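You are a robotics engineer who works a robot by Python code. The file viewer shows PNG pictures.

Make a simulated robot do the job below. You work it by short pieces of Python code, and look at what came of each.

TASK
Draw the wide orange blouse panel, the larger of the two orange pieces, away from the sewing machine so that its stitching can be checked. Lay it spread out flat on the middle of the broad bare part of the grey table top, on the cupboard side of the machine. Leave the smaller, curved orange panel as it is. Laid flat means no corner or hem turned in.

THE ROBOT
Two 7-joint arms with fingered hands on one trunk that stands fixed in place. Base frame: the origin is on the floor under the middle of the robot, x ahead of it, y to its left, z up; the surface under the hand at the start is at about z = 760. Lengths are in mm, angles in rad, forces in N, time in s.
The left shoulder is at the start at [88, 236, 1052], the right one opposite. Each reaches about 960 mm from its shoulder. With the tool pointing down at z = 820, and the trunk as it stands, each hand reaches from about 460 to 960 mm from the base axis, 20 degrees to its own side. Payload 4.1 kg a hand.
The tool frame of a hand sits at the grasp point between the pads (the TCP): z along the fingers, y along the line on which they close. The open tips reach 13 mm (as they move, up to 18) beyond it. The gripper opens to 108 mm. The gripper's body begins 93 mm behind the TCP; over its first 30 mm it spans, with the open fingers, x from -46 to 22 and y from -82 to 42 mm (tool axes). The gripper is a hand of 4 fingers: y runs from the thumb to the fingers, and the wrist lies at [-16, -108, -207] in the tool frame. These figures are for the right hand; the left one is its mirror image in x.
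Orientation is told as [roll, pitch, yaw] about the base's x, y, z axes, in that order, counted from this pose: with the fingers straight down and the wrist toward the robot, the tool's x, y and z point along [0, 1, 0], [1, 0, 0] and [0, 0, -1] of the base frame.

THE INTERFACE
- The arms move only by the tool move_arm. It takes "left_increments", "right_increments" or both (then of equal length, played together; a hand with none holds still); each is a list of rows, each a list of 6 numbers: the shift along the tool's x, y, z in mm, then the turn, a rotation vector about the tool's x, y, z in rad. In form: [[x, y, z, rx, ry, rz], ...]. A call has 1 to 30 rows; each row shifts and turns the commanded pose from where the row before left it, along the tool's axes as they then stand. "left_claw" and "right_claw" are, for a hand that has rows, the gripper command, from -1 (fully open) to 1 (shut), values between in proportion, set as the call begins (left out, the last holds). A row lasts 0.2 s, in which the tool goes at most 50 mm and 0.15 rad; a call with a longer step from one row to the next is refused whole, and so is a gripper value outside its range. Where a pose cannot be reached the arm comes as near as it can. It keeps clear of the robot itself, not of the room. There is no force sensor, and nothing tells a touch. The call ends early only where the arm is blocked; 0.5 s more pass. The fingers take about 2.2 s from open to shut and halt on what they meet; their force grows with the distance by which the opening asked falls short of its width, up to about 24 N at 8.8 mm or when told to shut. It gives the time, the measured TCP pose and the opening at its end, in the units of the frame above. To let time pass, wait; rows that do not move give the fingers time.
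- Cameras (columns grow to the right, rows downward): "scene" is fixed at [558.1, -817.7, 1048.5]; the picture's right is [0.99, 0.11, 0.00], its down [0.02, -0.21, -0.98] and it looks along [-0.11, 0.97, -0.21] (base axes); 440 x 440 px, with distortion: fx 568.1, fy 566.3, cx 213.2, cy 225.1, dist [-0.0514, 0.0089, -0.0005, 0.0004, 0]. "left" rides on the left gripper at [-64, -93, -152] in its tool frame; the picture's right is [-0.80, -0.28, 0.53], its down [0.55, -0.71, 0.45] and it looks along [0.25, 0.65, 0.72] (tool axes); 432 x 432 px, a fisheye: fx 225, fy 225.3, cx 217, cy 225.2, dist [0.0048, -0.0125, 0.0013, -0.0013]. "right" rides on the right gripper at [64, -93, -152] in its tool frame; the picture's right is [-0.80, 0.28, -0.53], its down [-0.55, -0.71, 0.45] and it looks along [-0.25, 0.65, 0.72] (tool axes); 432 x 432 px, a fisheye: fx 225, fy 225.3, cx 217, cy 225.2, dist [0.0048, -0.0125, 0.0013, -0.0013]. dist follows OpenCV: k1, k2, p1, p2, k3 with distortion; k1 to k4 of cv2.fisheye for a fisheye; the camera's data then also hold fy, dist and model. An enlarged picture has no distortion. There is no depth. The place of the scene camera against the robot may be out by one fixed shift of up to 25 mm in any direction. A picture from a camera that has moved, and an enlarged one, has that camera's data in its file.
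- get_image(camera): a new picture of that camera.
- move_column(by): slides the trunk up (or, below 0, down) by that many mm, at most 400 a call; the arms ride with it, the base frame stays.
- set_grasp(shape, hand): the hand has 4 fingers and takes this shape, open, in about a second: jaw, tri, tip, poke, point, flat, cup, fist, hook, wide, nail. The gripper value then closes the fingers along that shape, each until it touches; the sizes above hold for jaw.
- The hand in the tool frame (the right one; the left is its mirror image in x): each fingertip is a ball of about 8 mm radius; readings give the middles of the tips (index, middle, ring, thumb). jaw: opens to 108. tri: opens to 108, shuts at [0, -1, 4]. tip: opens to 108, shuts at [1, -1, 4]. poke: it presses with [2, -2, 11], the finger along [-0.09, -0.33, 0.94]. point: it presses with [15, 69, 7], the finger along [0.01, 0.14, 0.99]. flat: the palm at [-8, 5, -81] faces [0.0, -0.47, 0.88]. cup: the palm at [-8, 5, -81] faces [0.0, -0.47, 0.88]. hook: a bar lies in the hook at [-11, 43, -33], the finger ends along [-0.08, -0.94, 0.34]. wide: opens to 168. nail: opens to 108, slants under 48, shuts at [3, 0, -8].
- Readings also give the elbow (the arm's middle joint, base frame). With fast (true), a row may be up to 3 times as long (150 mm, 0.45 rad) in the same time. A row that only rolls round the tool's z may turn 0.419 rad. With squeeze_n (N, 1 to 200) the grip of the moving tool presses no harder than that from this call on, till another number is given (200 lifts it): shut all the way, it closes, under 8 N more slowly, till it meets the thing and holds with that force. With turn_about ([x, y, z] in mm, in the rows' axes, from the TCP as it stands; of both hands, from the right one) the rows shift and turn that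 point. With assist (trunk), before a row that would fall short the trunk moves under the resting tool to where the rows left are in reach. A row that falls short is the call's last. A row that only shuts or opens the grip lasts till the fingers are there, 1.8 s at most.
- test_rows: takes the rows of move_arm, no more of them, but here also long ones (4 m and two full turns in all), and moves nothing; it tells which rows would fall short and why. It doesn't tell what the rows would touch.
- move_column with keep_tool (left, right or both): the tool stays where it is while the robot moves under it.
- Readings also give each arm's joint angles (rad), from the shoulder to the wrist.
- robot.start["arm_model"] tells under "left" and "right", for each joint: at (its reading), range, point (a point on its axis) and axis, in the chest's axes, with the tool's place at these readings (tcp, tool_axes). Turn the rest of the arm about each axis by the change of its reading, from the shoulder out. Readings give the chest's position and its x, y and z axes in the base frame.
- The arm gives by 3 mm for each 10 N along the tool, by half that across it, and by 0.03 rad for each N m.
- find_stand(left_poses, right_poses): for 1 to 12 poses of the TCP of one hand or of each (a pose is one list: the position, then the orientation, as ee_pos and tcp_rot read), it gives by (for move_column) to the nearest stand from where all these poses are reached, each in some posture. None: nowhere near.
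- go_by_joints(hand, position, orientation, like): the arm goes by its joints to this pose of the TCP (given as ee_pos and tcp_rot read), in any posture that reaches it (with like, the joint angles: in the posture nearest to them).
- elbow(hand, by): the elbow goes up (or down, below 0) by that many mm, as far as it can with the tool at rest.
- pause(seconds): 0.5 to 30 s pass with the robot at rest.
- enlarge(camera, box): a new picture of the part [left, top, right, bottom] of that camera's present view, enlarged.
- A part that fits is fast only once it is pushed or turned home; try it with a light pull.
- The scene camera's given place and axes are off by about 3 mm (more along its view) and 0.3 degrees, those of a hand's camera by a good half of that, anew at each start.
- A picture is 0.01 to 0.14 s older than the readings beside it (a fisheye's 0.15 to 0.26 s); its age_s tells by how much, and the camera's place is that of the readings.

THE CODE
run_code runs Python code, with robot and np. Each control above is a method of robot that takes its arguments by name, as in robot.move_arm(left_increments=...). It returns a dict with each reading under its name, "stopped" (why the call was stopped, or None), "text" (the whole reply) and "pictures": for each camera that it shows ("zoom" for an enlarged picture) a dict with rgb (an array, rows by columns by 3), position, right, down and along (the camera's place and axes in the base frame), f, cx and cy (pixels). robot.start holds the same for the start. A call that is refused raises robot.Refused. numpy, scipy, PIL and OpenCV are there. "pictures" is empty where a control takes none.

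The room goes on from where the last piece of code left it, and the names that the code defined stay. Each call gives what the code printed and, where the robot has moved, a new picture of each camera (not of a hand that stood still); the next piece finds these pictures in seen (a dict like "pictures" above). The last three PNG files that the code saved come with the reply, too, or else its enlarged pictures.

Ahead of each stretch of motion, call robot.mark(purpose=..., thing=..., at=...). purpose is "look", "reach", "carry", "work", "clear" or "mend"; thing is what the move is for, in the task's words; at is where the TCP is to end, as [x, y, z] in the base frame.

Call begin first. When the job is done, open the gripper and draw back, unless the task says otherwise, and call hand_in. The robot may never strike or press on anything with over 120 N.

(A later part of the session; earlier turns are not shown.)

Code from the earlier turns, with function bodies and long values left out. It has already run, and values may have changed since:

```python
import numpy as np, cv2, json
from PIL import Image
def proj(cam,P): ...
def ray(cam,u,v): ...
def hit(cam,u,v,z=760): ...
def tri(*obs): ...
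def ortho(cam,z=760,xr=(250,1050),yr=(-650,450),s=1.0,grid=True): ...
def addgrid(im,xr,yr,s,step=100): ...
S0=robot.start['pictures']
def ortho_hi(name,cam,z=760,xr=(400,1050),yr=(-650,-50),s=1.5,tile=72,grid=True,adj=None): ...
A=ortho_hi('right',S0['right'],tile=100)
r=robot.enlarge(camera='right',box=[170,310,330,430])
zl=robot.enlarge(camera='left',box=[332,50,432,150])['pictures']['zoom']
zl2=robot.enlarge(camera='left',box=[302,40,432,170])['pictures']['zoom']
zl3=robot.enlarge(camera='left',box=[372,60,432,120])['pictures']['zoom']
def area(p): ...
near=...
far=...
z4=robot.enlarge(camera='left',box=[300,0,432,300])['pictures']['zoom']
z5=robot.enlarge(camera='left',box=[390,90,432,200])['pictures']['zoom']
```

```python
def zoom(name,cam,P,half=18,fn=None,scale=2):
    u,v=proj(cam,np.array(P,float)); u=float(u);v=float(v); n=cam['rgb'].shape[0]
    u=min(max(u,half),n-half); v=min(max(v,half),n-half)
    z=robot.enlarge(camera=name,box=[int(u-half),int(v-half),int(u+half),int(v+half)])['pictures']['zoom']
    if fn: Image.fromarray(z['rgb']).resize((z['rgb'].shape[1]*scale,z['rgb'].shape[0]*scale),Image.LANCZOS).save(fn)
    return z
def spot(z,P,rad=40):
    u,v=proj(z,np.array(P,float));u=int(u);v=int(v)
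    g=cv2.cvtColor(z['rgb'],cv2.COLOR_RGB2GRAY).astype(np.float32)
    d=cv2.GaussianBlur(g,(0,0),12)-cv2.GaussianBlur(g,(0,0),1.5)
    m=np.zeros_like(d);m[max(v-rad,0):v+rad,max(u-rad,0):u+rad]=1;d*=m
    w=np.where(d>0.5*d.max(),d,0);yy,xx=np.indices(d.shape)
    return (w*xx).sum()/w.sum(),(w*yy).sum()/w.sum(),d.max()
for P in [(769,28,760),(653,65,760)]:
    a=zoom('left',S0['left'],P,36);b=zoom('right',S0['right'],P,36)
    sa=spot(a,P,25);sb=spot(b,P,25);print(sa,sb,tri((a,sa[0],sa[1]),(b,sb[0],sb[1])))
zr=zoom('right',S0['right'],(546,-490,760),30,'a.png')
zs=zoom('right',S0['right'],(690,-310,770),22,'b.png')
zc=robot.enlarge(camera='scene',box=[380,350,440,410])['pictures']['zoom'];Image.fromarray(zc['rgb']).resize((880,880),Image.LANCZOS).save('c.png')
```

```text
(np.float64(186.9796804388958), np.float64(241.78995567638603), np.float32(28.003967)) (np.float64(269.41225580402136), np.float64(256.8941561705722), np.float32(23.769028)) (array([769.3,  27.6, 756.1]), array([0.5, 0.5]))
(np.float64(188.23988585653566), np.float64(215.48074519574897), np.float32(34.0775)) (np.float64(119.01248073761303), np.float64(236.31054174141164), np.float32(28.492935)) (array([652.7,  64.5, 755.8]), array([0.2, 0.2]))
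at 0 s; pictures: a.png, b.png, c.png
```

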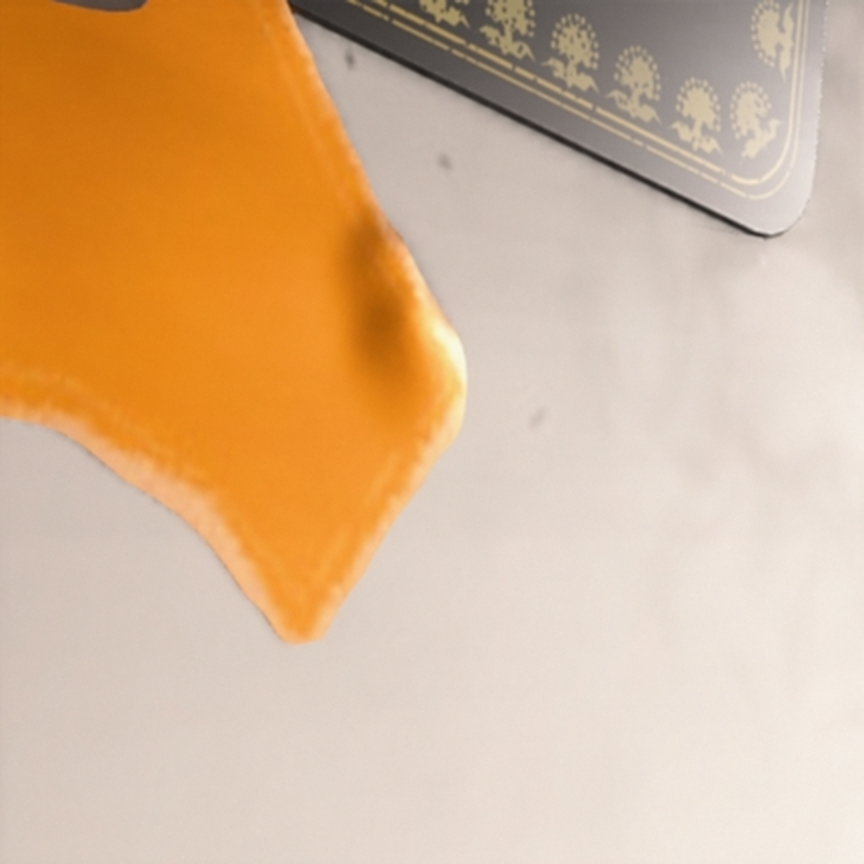

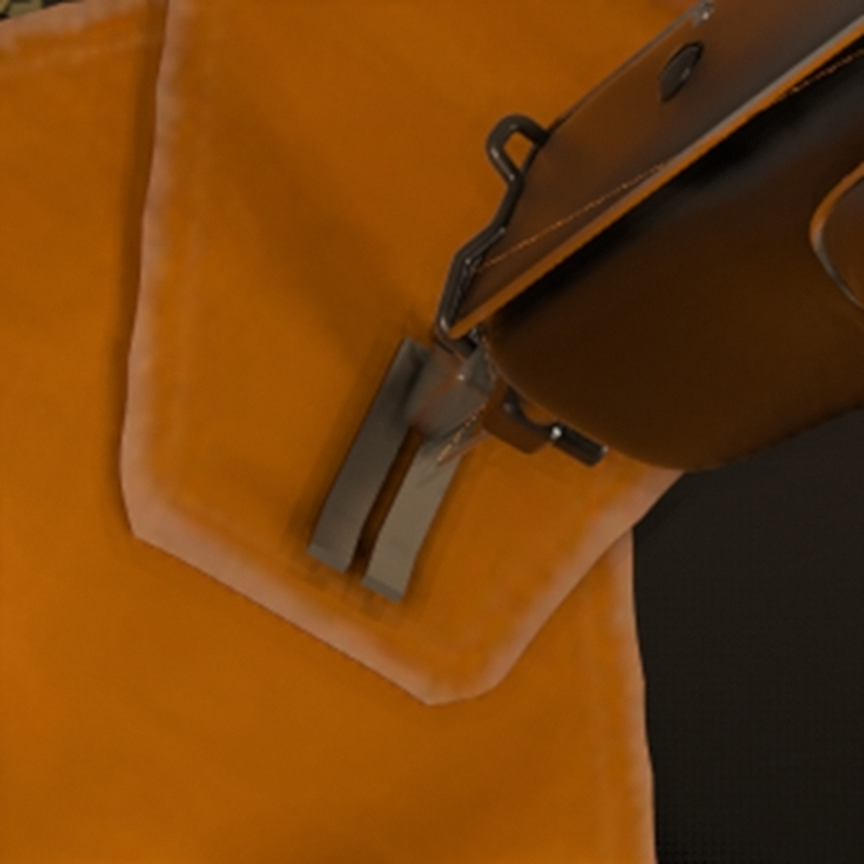

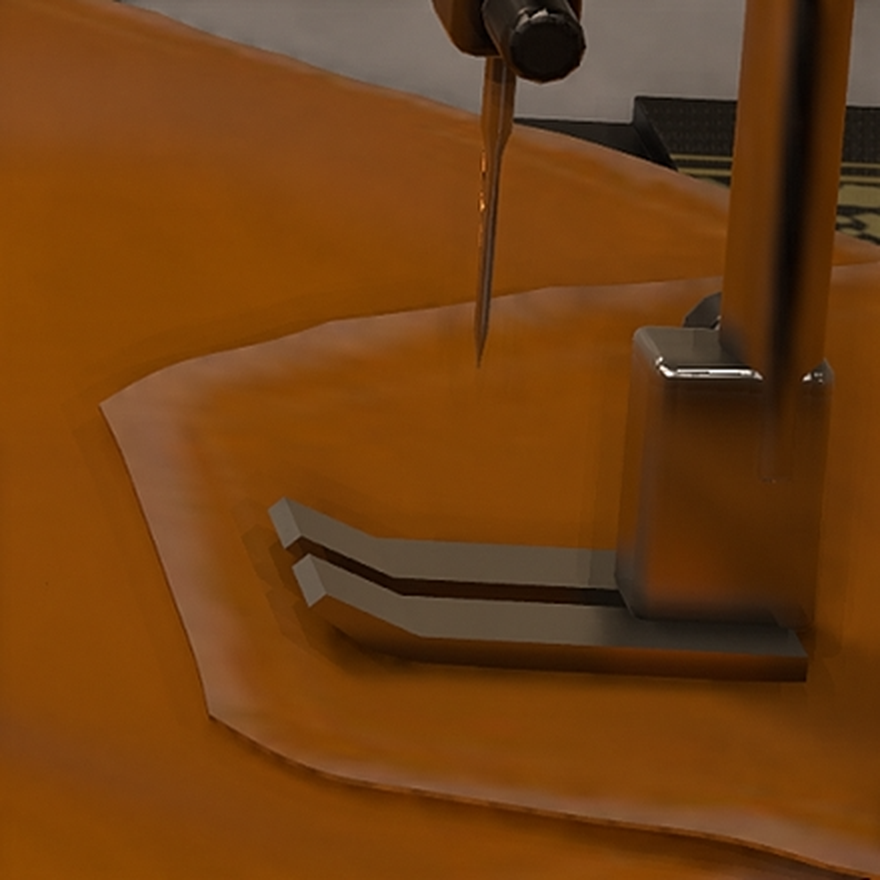

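```python
sc=dict(S0['scene']); 
e1=robot.enlarge(camera='scene',box=[140,300,300,440])['pictures']['zoom'];Image.fromarray(e1['rgb']).resize((880,880),Image.LANCZOS).save('a.png')
e2=robot.enlarge(camera='right',box=[35,262,165,420])['pictures']['zoom'];Image.fromarray(e2['rgb']).resize((864,864),Image.LANCZOS).save('b.png')
e3=robot.enlarge(camera='scene',box=[200,225,350,300])['pictures']['zoom'];Image.fromarray(e3['rgb']).resize((880,880),Image.LANCZOS).save('c.png')
print(e1['rgb'].shape,e2['rgb'].shape,e3['rgb'].shape)
```

```text
(440, 440, 3) (432, 432, 3) (440, 440, 3)
at 0 s; pictures: a.png, b.png, c.png
```

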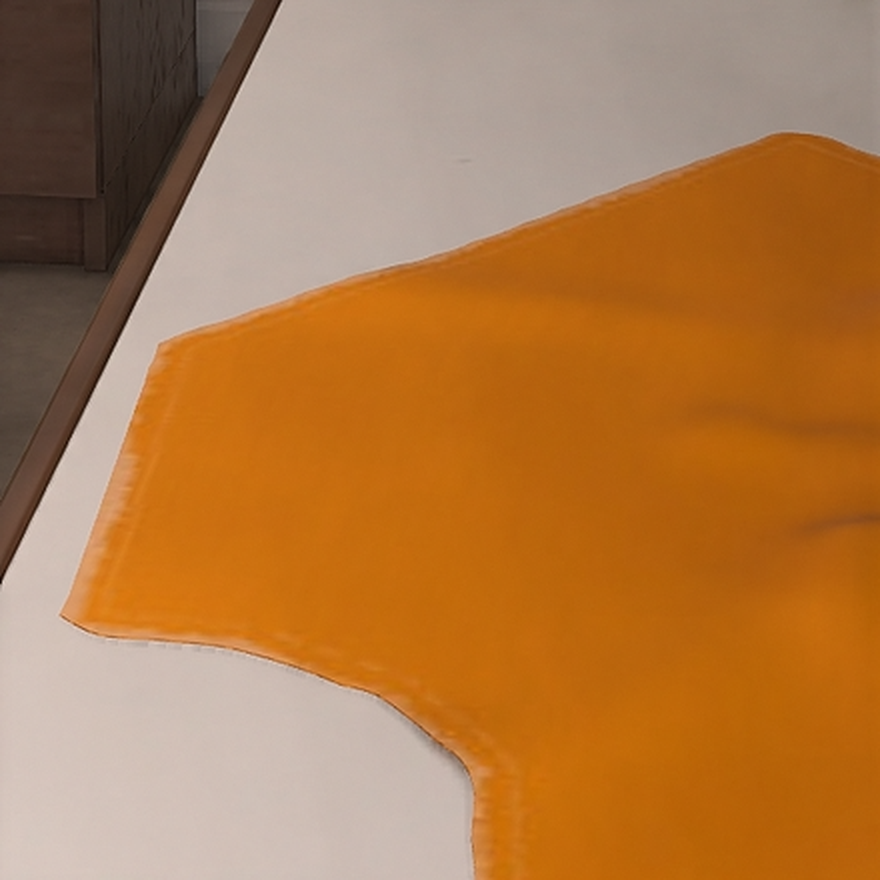

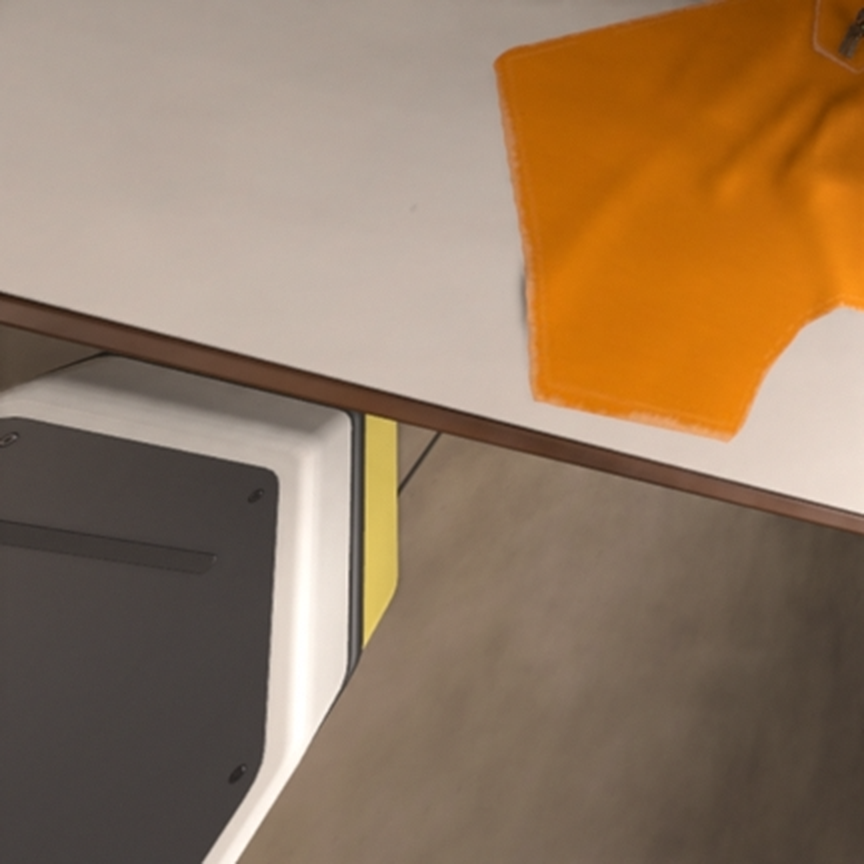

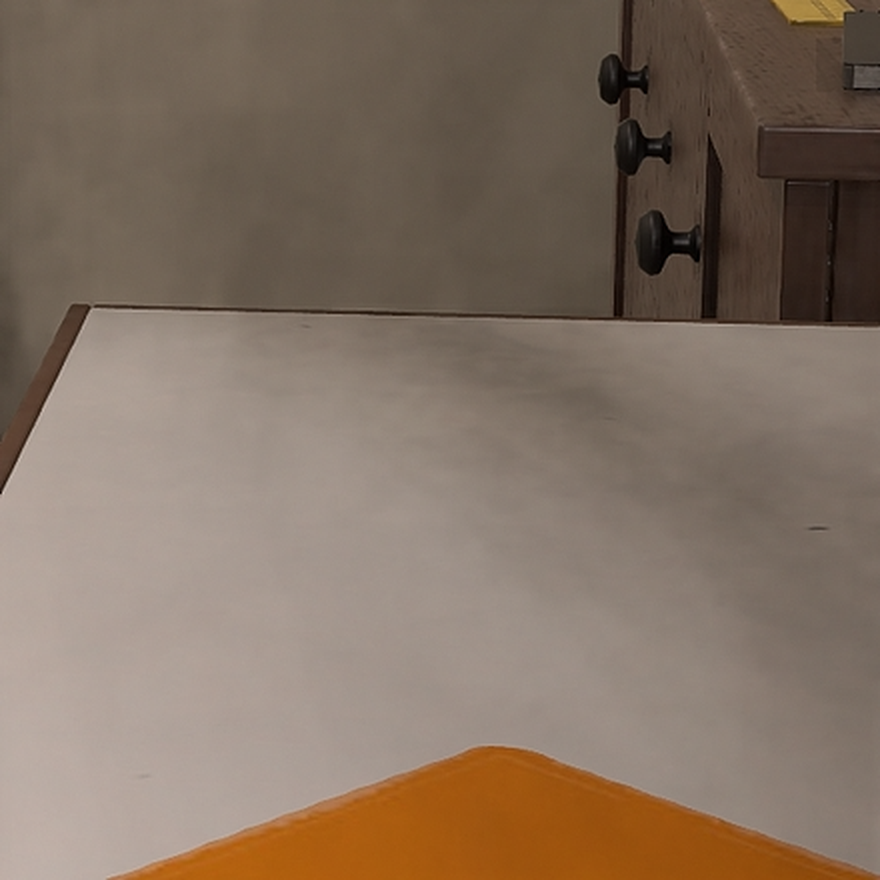

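```python
from scipy.optimize import least_squares
from scipy.spatial.transform import Rotation as Rot
h=lambda a:(a-0.5)/2
ZT=758
pts=[(hit(e2,h(414),h(208),ZT),e1,(463,160)),(hit(e2,h(534),h(400),ZT+1),e1,(160,344)),(hit(e2,h(731),h(440),ZT+1),e1,(61,616)),
     (np.array([652,64,ZT]),e3,(818,528)),(np.array([429,301,ZT]),e3,(91,308))]
print([p[0].round(1) for p in pts])
def adjcam(c,p):
    c=dict(c);R=Rot.from_rotvec(p[3:6]).as_matrix();c['position']=np.array(c['position'])+p[:3]
    for k in('right','down','along'):c[k]=R@np.array(c[k])
    return c
def res(p):
    r=[]
    for P,c,(u,v) in pts:
        cc=adjcam(c,p);d=ray(cc,h(u),h(v));r+=list(np.cross(P-cc['position'],d))
    return r+list(p[3:]/0.005)+list(p[:3]/20)
sol=least_squares(res,np.zeros(6));SP=sol.x;print(SP.round(4),np.round(sol.fun,1))
zcA=adjcam(zc,SP)
print('toe L',tri((zs,h(307),h(550)),(zcA,h(270),h(512))))
print('toe R',tri((zs,h(402),h(601)),(zcA,h(308),h(605))))
print('small corner L',tri((zs,h(132),h(535)),(zcA,h(101),h(405))))
print('small corner R',tri((zs,h(430),h(704)),(zcA,h(209),h(716))))
print('needle tip',tri((zs,h(440),h(463)),(zcA,h(479),h(367))))
d=ray(zcA,h(806),h(681));o=zcA['position'];print('heel bottom',o+d*(-313-o[1])/d[1])
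d=ray(zcA,h(410),h(663));print('sole front',o+d*(-313-o[1])/d[1])
```

```text
[array([ 490.3, -134.4,  758. ]), array([ 439.7, -239.4,  759. ]), array([ 444.5, -345.9,  759. ]), array([652,  64, 758]), array([429, 301, 758])]
[-1.44730e+00  1.22263e+01 -2.62046e+01  1.10000e-03  3.40000e-03
  3.90000e-03] [ 0.7  0.1  0.2 -0.4 -0.1 -0.1 -0.2  0.1  0.3  0.5 -0.1 -0.1 -0.6 -0.1
 -0.3  0.2  0.7  0.8 -0.1  0.6 -1.3]
toe L (array([ 670.7, -302.3,  765.2]), array([0.6, 0.6]))
toe R (array([ 670.6, -315.4,  765.7]), array([0.5, 0.5]))
small corner L (array([ 663.3, -283.3,  762.7]), array([0.7, 0.7]))
small corner R (array([ 662.7, -324.7,  762.5]), array([0.6, 0.6]))
needle tip (array([ 681.7, -308.9,  779.5]), array([0.4, 0.4]))
heel bottom [ 702.58232646 -313.          761.1839061 ]
sole front [ 678.13257419 -313.          760.93793776]
at 0 s; pictures: none, as the robot has not moved
```

```python
R0=np.array([[0,1,0],[1,0,0],[0,0,-1]],float).T
def RR(rpy): return Rot.from_euler('xyz',rpy).as_matrix()@R0
def RPY(R): return Rot.from_matrix(R@R0.T).as_euler('xyz')
CMD={s:(np.array(robot.start[s+'_ee_pos'],float),RR(robot.start[s+'_tcp_rot'])) for s in('left','right')}
def rows_for(side,poses):
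    P,R=CMD[side];rows=[]
    for p,r in poses:
        p=np.array(p,float)
        rows.append([float(a) for a in list(R.T@(p-P))+list(Rot.from_matrix(R.T@r).as_rotvec())]);P,R=p,r
    return rows
def ease(n):
    t=np.arange(1,n+1)/n; return t-np.sin(2*np.pi*t)/(2*np.pi)*0.75
def bez(ctrl,n,Ra,Rb,s=None):
    ctrl=np.array(ctrl,float);T=np.linspace(0,1,400);pts=np.repeat(ctrl[None],400,0)
    while pts.shape[1]>1: pts=pts[:,:-1]*(1-T)[:,None,None]+pts[:,1:]*T[:,None,None]
    pts=pts[:,0];L=np.r_[0,np.cumsum(np.linalg.norm(np.diff(pts,axis=0),axis=1))];L/=max(L[-1],1e-9)
    s=ease(n) if s is None else s; w=Rot.from_matrix(Ra.T@Rb).as_rotvec()
    return [(np.array([np.interp(a,L,pts[:,k]) for k in range(3)]),Ra@Rot.from_rotvec(w*a).as_matrix()) for a in s]
LAST={}
def go(side,poses,claw=None,**kw):
    a={side+'_increments':rows_for(side,poses)}
    if claw is not None:a[side+'_claw']=claw
    r=robot.move_arm(**a,**kw);CMD[side]=(np.array(poses[-1][0],float),poses[-1][1]);LAST['r']=r
    rep(side,r);return r
def tipsW(side,r):
    return np.array(r[side+'_ee_pos'])+np.array(r[side+'_fingertips'])@RR(r[side+'_tcp_rot']).T
def rep(side,r):
    print('t',r['t'],'stopped',r['stopped'],'pos',r[side+'_ee_pos'],'err',(np.array(r[side+'_ee_pos'])-CMD[side][0]).round(1),'rot',r[side+'_tcp_rot'],'cmd',RPY(CMD[side][1]).round(3),'gap',r[side+'_finger_gap'])
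    print(' tips tool',r[side+'_fingertips'],'\n tips base',tipsW(side,r).round(1).tolist())
YAW=-0.75
Rg=RR([0,0,YAW])
app=bez([CMD['left'][0],(605,60,880),(596,-150,880),(594,-172,815)],16,CMD['left'][1],Rg)
rows=rows_for('left',app);print(np.abs(np.linalg.norm(np.array(rows)[:,:3],axis=1)).round(0))
rest=[((594,-183,768),Rg),((584,-75,768),Rg),((660,50,768),Rg),((745,160,768),Rg),((745,160,860),Rg)]
print(robot.test_rows(left_increments=rows_for('left',app+rest))['text'])
```

```text
[ 8. 11. 17. 24. 32. 40. 46. 49. 49. 46. 40. 32. 24. 17. 11.  8.]
every row is in reach
left fingertips at the last pose, as now bent (base frame): [[782.0, 113.0, 857.0], [796.0, 127.0, 857.0], [808.0, 140.0, 861.0], [704.0, 208.0, 859.0]]
at 0 s; pictures: scene
```

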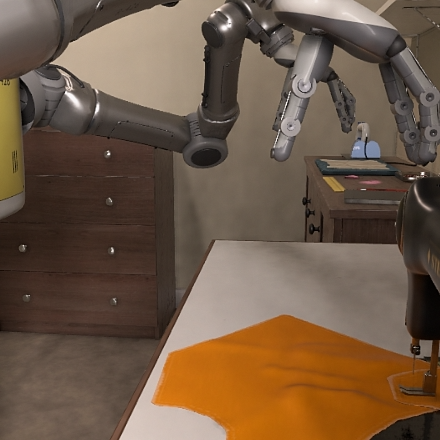

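```python
app=bez([CMD['left'][0],(605,60,880),(596,-150,880),(594,-176,812)],17,CMD['left'][1],Rg)
robot.mark(purpose='reach',thing='wide orange blouse panel',at=[594,-183,769])
r=go('left',app,claw=-0.58)
print(r['left_joint angles'],r['chest position'],r['right_ee_pos'])
```

```text
t 4.5 stopped None pos [593.8, -175.8, 813.5] err [-0.2  0.2  1.5] rot [0.002, 0.003, -0.746] cmd [ 0.    0.   -0.75] gap 85.2
 tips tool [[-8.9, 49.9, 4.4], [9.8, 50.1, 3.2], [27.2, 51.1, -0.4], [6.1, -50.6, 2.7]] 
 tips base [[624.4, -216.2, 808.9], [637.2, -202.6, 810.2], [649.8, -190.5, 813.8], [560.8, -137.0, 811.0]]
[1.199, 0.26, -1.082, 1.772, 0.745, -1.388, 0.862] [5.2, -1.6, 1044.0] [617.3, -280.3, 985.0]
at 5 s; pictures: scene, left
```

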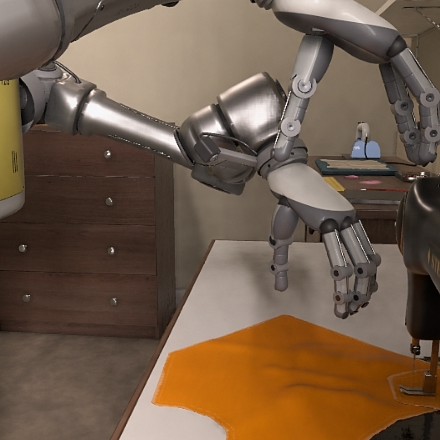

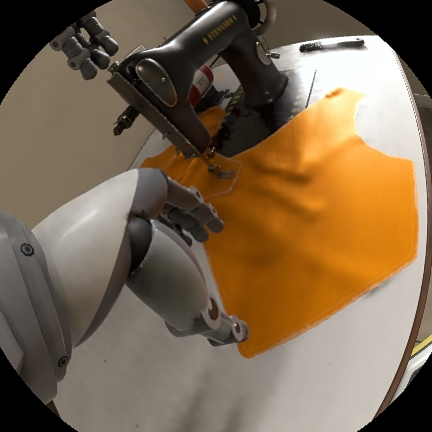

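```python
L1=seen['left']
f1=zoom('left',L1,(688,-309,765),18,'a.png')
f2=robot.enlarge(camera='left',box=[130,85,250,205])['pictures']['zoom'];Image.fromarray(f2['rgb']).resize((864,864),Image.LANCZOS).save('b.png')
Image.fromarray(ortho_hi('left',L1,z=759,tile=110,xr=(400,1050),yr=(-650,-50))).save('c.png')
for P in [(652.7,64.5,757),(490.3,-134.4,758)]:
    a=zoom('left',L1,P,30);sa=spot(a,P,40)
    if P[1]>0: b=zoom('right',S0['right'],P,36);sb=spot(b,P,25)
    else: b=e2;sb=spot(e2,P,8)
    print(sa,sb,tri((a,sa[0],sa[1]),(b,sb[0],sb[1])))
```

```text
(np.float64(215.35115951422924), np.float64(320.4789930273281), np.float32(38.46379)) (np.float64(124.04982381775572), np.float64(215.45722689186843), np.float32(14.417519)) (array([667.3,  85.5, 740.6]), array([2.2, 2.2]))
(np.float64(194.9527770282301), np.float64(191.8803029968755), np.float32(8.481812)) (np.float64(206.5265966473967), np.float64(103.71501288661584), np.float32(4.5655365)) (array([ 488.3, -129.6,  736.1]), array([0.1, 0.1]))
at 5 s; pictures: a.png, b.png, c.png
```

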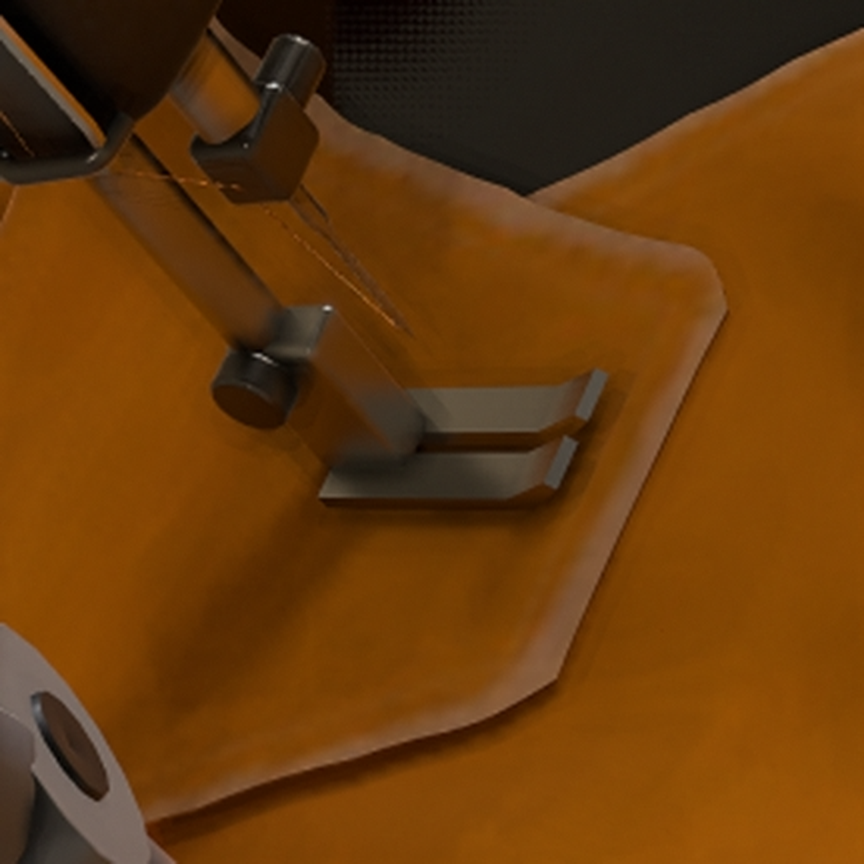

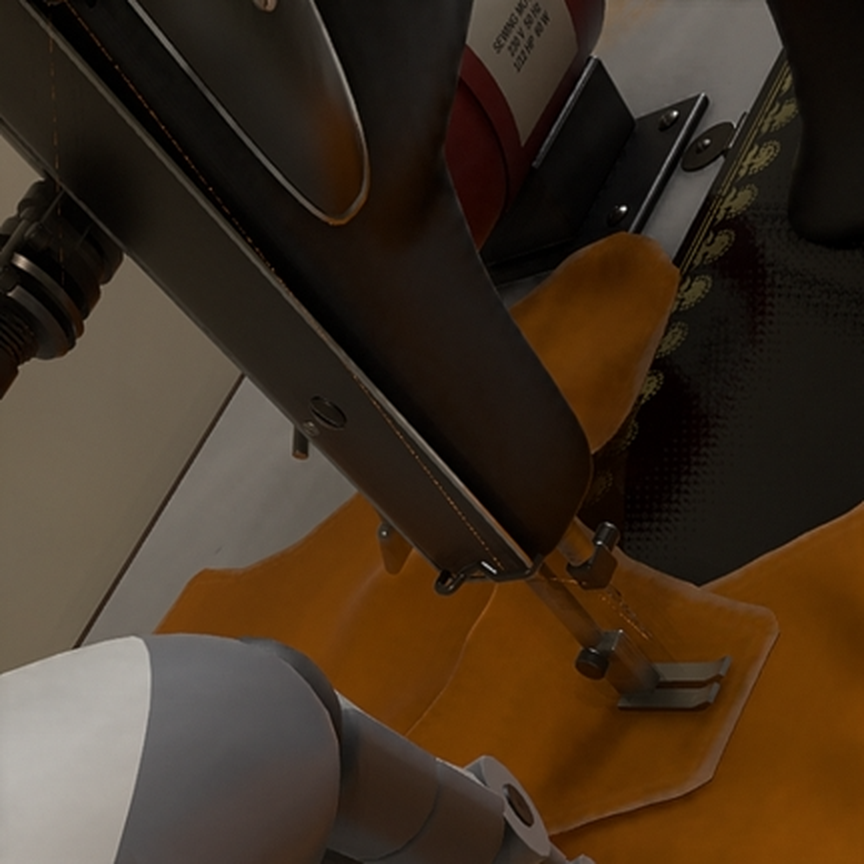

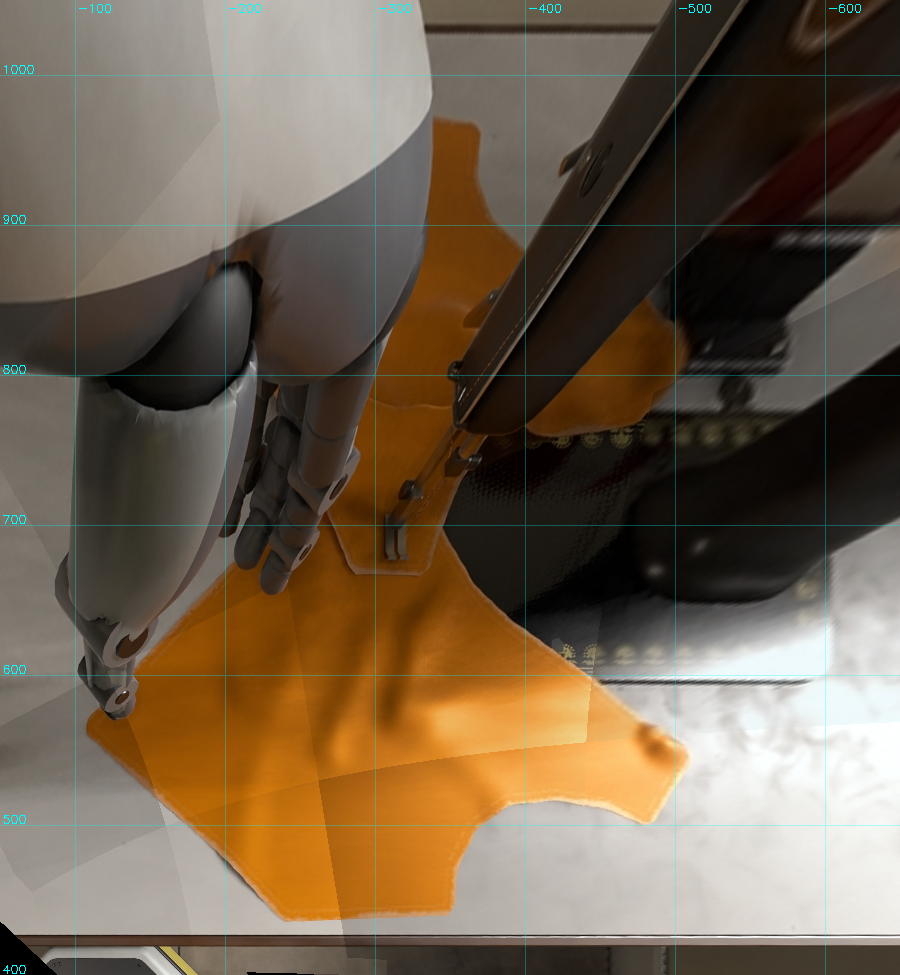

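```python
a=zoom('left',L1,(490.3,-134.4,758),30);sa=spot(a,(490.3,-134.4,758),40)
print(tri((a,sa[0],sa[1]),(e2,h(414),h(208))), tri((a,sa[0],sa[1]),(adjcam(e1,SP),h(463),h(160))))
print('toe L',tri((zs,h(307),h(550)),(f1,h(558),h(488))),'toe R',tri((zs,h(402),h(601)),(f1,h(606),h(373))))
print('toe R sc',tri((zcA,h(308),h(605)),(f1,h(606),h(373))))
print('small L',tri((zs,h(132),h(535)),(f1,h(556),h(680))),'small R',tri((zs,h(430),h(704)),(f1,h(728),h(310))))
print('small L sc',tri((zcA,h(101),h(405)),(f1,h(556),h(680))),'small R',tri((zcA,h(209),h(716)),(f1,h(728),h(310))))
print('heel top L',tri((zs,h(408),h(337)),(f1,h(318),h(497))))
g1=zoom('left',L1,(442,-290,759),60,'a.png')
g2=zoom('left',L1,(546,-490,759),18,'b.png')
g3=zoom('left',L1,(760,-330,800),22,'c.png')
```

```text
(array([ 488.3, -129.5,  735.2]), array([0., 0.])) (array([ 488.8, -132.4,  757.8]), array([1.2, 1.2]))
toe L (array([ 668.9, -302. ,  767.4]), array([0.4, 0.4])) toe R (array([ 669.1, -315. ,  767.6]), array([0.3, 0.3]))
toe R sc (array([ 670.6, -316.4,  766.2]), array([0.3, 0.3]))
small L (array([ 661.5, -283. ,  764.9]), array([0.3, 0.3])) small R (array([ 661. , -324.3,  764.6]), array([0.4, 0.4]))
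small L sc (array([ 663.4, -284.4,  763.2]), array([0.4, 0.4])) small R (array([ 662.6, -325.9,  763.1]), array([0.5, 0.5]))
heel top L (array([ 699.2, -301.9,  766.1]), array([0.1, 0.1]))
at 5 s; pictures: a.png, b.png, c.png
```

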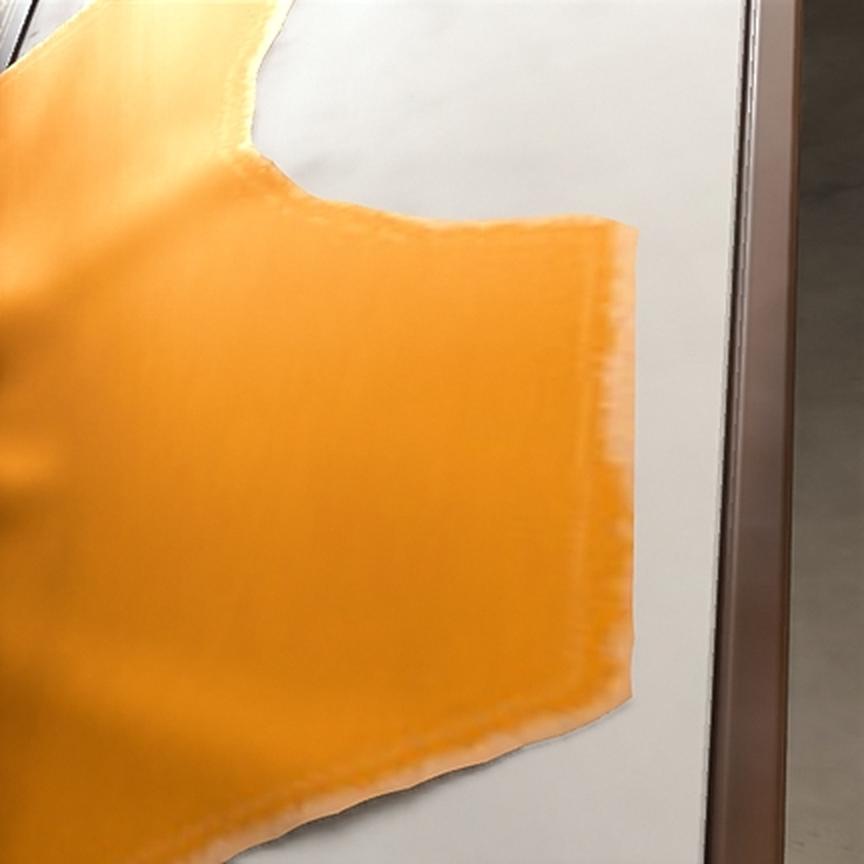

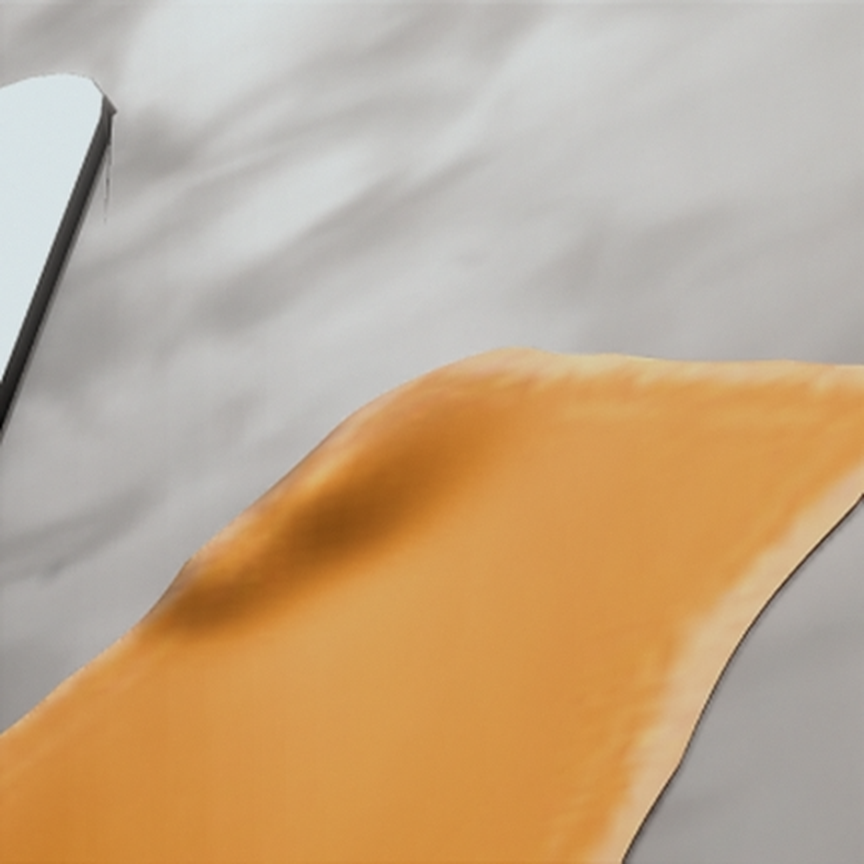

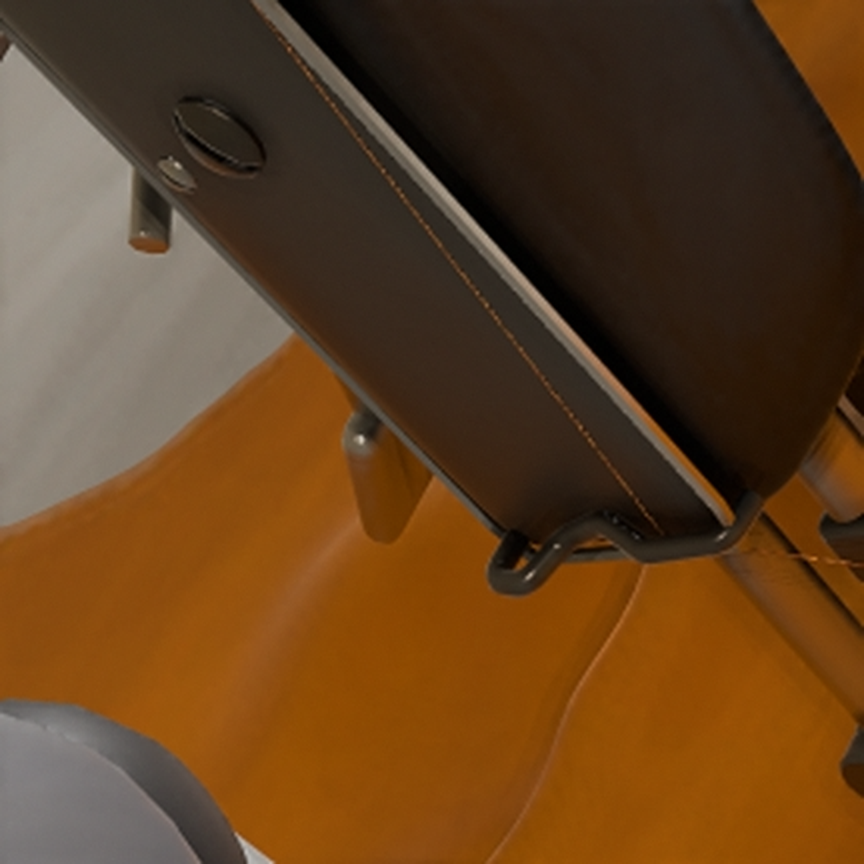

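```python
Rp=Rg@Rot.from_rotvec([-0.008,-0.065,0]).as_matrix()
robot.mark(purpose='reach',thing='wide orange blouse panel',at=[592,-180,769])
P0=CMD['left'][0];P1=np.array([592,-180,771.0])
r=go('left',bez([P0,(592,-180,795),P1],7,Rg,Rp,s=np.array([.15,.42,.67,.83,.92,.97,1])))
```

```text
t 6.4 stopped None pos [590.9, -179.3, 773.8] err [-1.1  0.7  2.8] rot [-0.068, -0.015, -0.748] cmd [-0.065 -0.008 -0.75 ] gap 83.4
 tips tool [[-7.8, 50.8, 3.5], [9.9, 51.1, 4.0], [27.2, 51.1, -0.4], [6.1, -50.6, 2.7]] 
 tips base [[622.7, -219.8, 771.6], [634.9, -207.1, 769.9], [646.8, -194.2, 773.1], [557.9, -140.6, 769.9]]
at 6 s; pictures: scene, left
```

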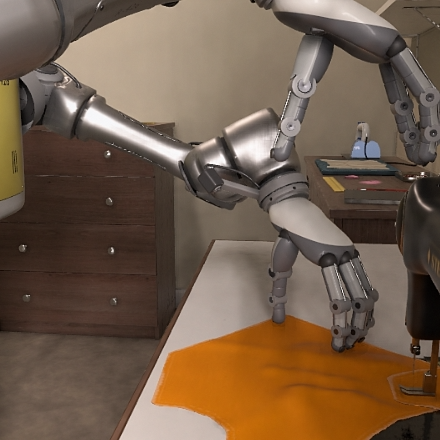

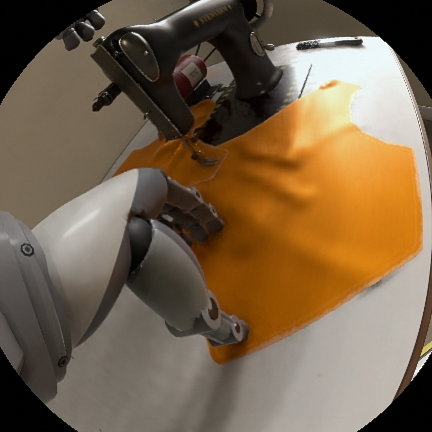

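```python
z=robot.enlarge(camera='scene',box=[260,280,380,400])['pictures']['zoom'];Image.fromarray(z['rgb']).resize((880,880),Image.LANCZOS).save('a.png')
z=robot.enlarge(camera='left',box=[200,300,270,370])['pictures']['zoom'];Image.fromarray(z['rgb']).resize((864,864),Image.LANCZOS).save('b.png')
z=robot.enlarge(camera='left',box=[170,185,240,255])['pictures']['zoom'];Image.fromarray(z['rgb']).resize((864,864),Image.LANCZOS).save('c.png')
```

```text
at 6 s; pictures: a.png, b.png, c.png
```

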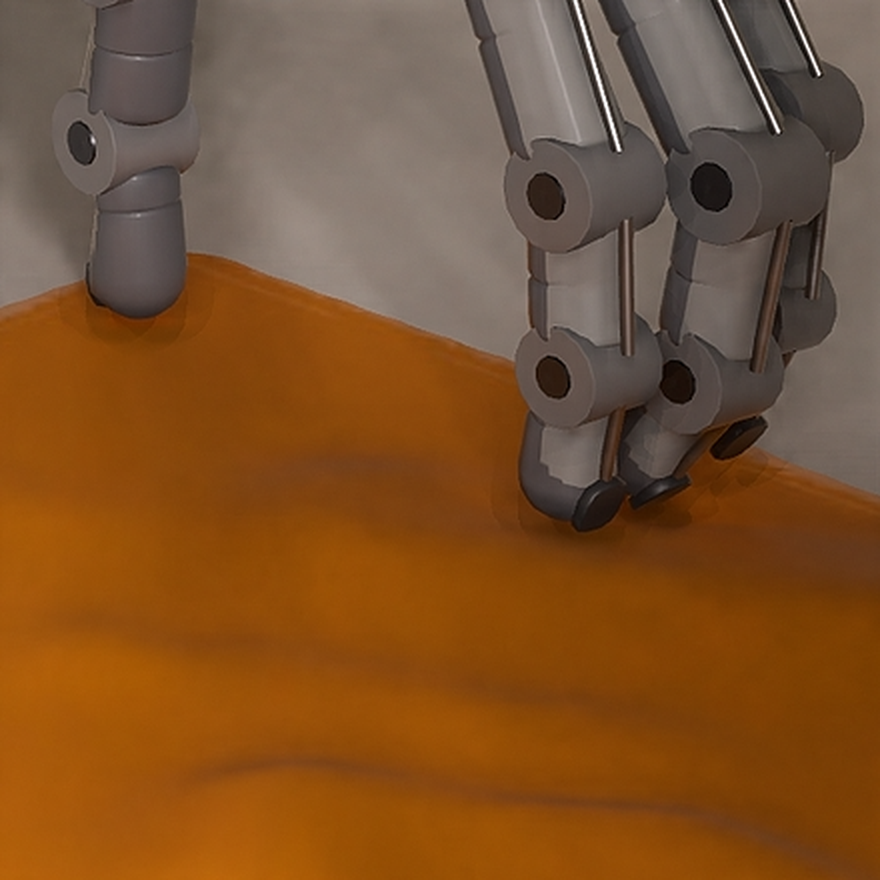

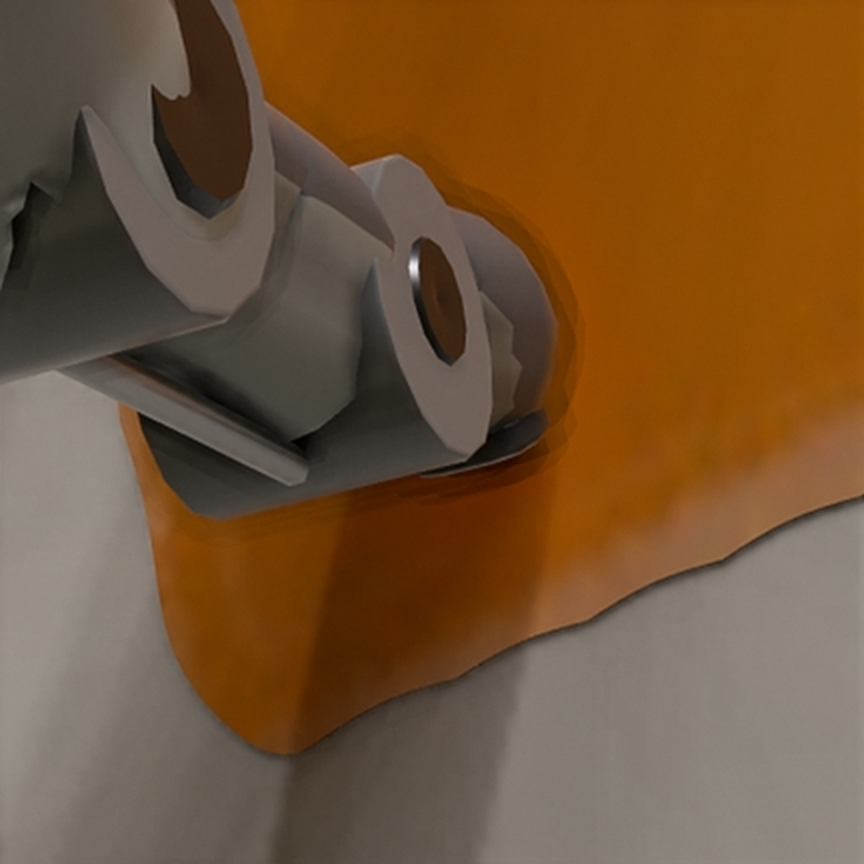

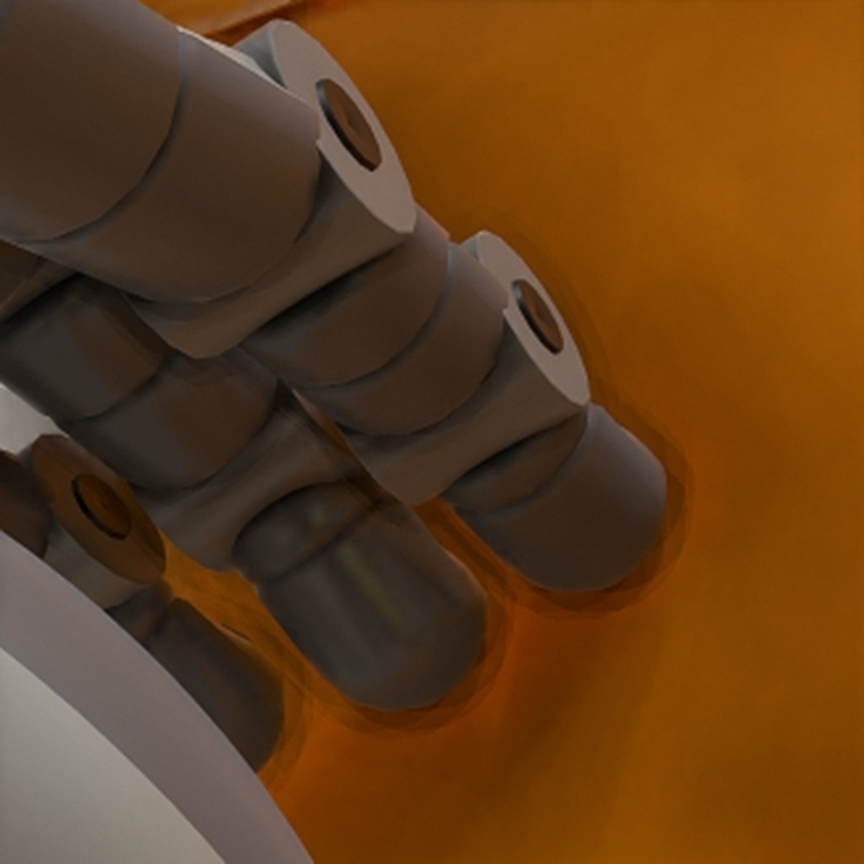

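```python
robot.mark(purpose='work',thing='wide orange blouse panel',at=[583,-75,768])
r=go('left',[((592,-180,769.5),Rp),((592,-180,768),Rp),((592,-180,768),Rp),((591.7,-177,768),Rp),((591.2,-171,768),Rp),((590.6,-164,768),Rp),((590.1,-158,768),Rp),((589.8,-155,768),Rp)])
z=robot.enlarge(camera='scene',box=[260,260,440,440])['pictures']['zoom'];Image.fromarray(z['rgb']).resize((880,880),Image.LANCZOS).save('a.png')
Lc=robot.get_image(camera='left')['pictures']['left']
Image.fromarray(ortho_hi('left',Lc,z=761,tile=150,xr=(400,1050),yr=(-600,0))).save('b.png')
```

```text
t 8.4 stopped None pos [589.4, -156.6, 773.3] err [-0.4 -1.6  5.3] rot [-0.064, -0.02, -0.75] cmd [-0.065 -0.008 -0.75 ] gap 86.7
 tips tool [[-7.9, 49.4, 4.3], [9.0, 52.9, 5.1], [27.2, 51.1, -0.4], [6.1, -50.6, 2.7]] 
 tips base [[620.0, -196.3, 770.5], [634.1, -186.4, 768.7], [645.3, -171.6, 773.0], [556.5, -117.8, 769.2]]
at 9 s; pictures: scene, left, a.png, b.png
```

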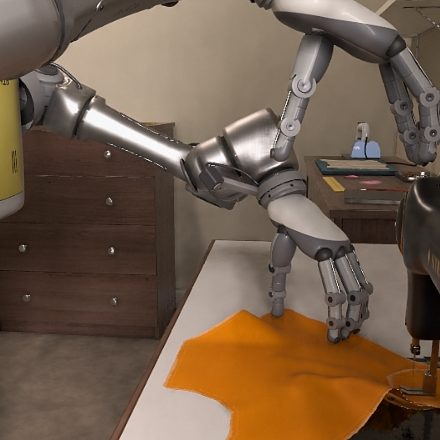

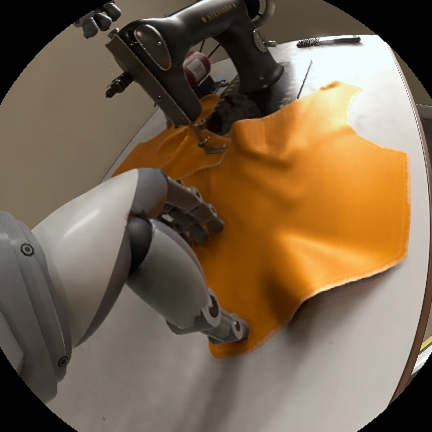

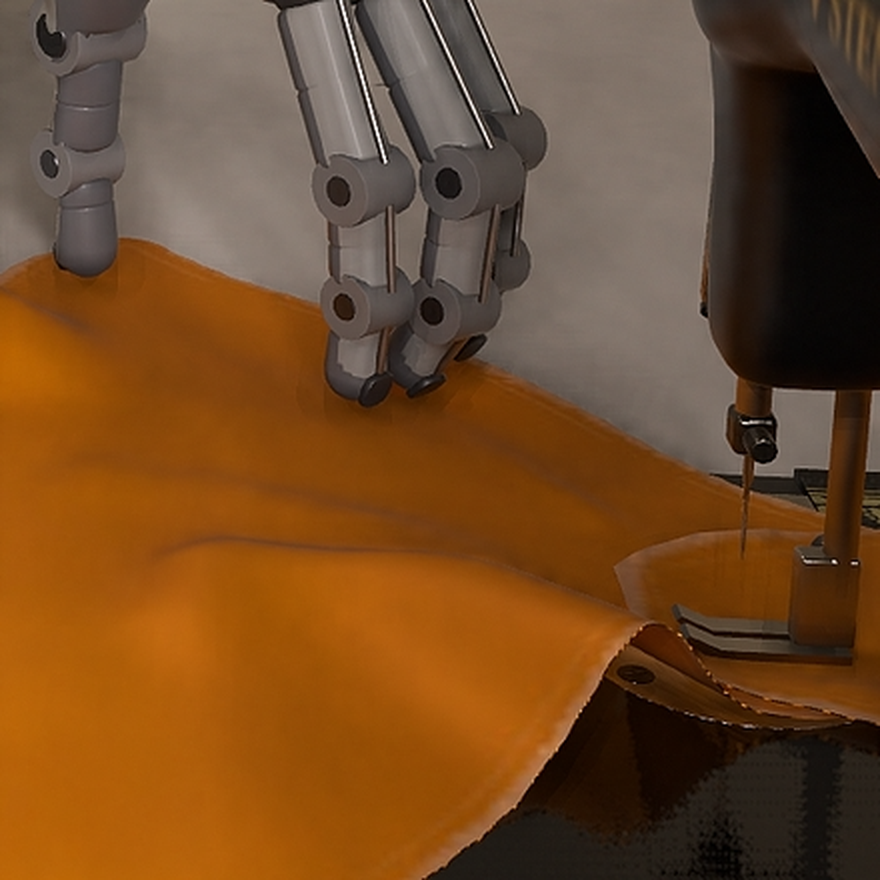

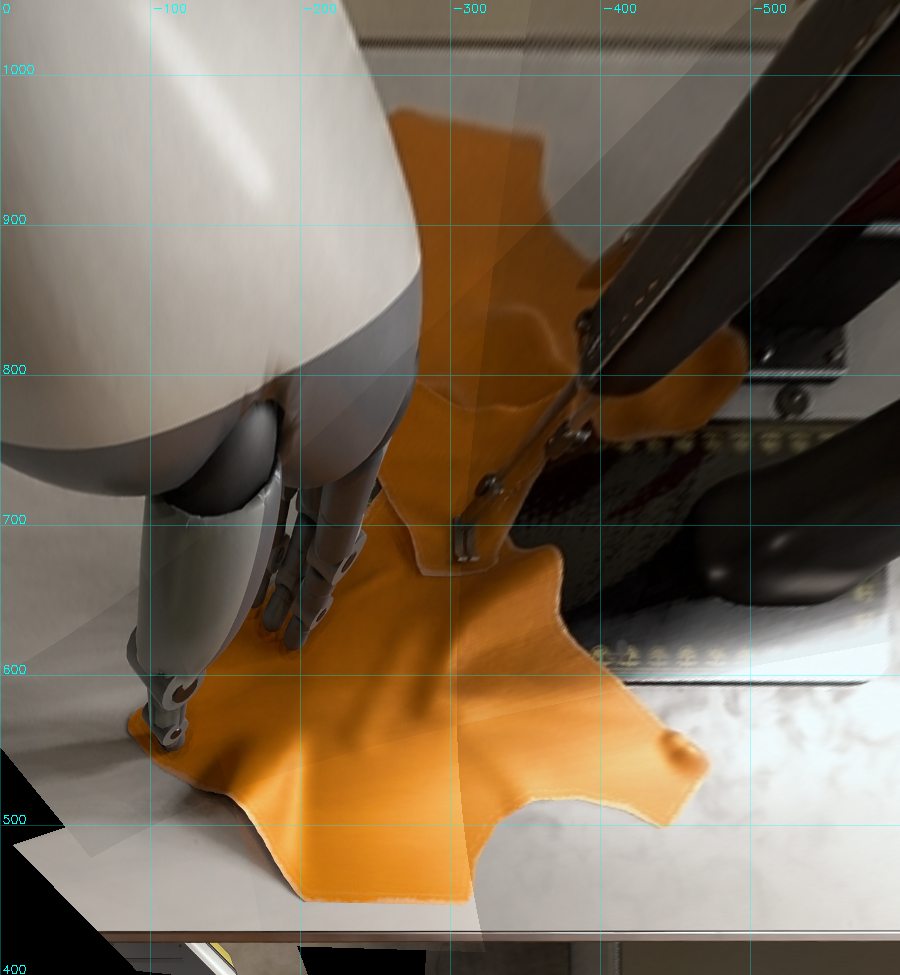

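```python
Rc=robot.get_image(camera='right')['pictures']['right']
Image.fromarray(ortho_hi('right',Rc,z=762,tile=100,xr=(600,850),yr=(-420,-170),s=3.5)).save('a.png')
k1=zoom('left',Lc,(695,-309,765),32,'b.png')
k2=robot.enlarge(camera='scene',box=[370,345,440,415])['pictures']['zoom'];Image.fromarray(k2['rgb']).resize((880,880),Image.LANCZOS).save('c.png')
```

```text
at 9 s; pictures: a.png, b.png, c.png
```

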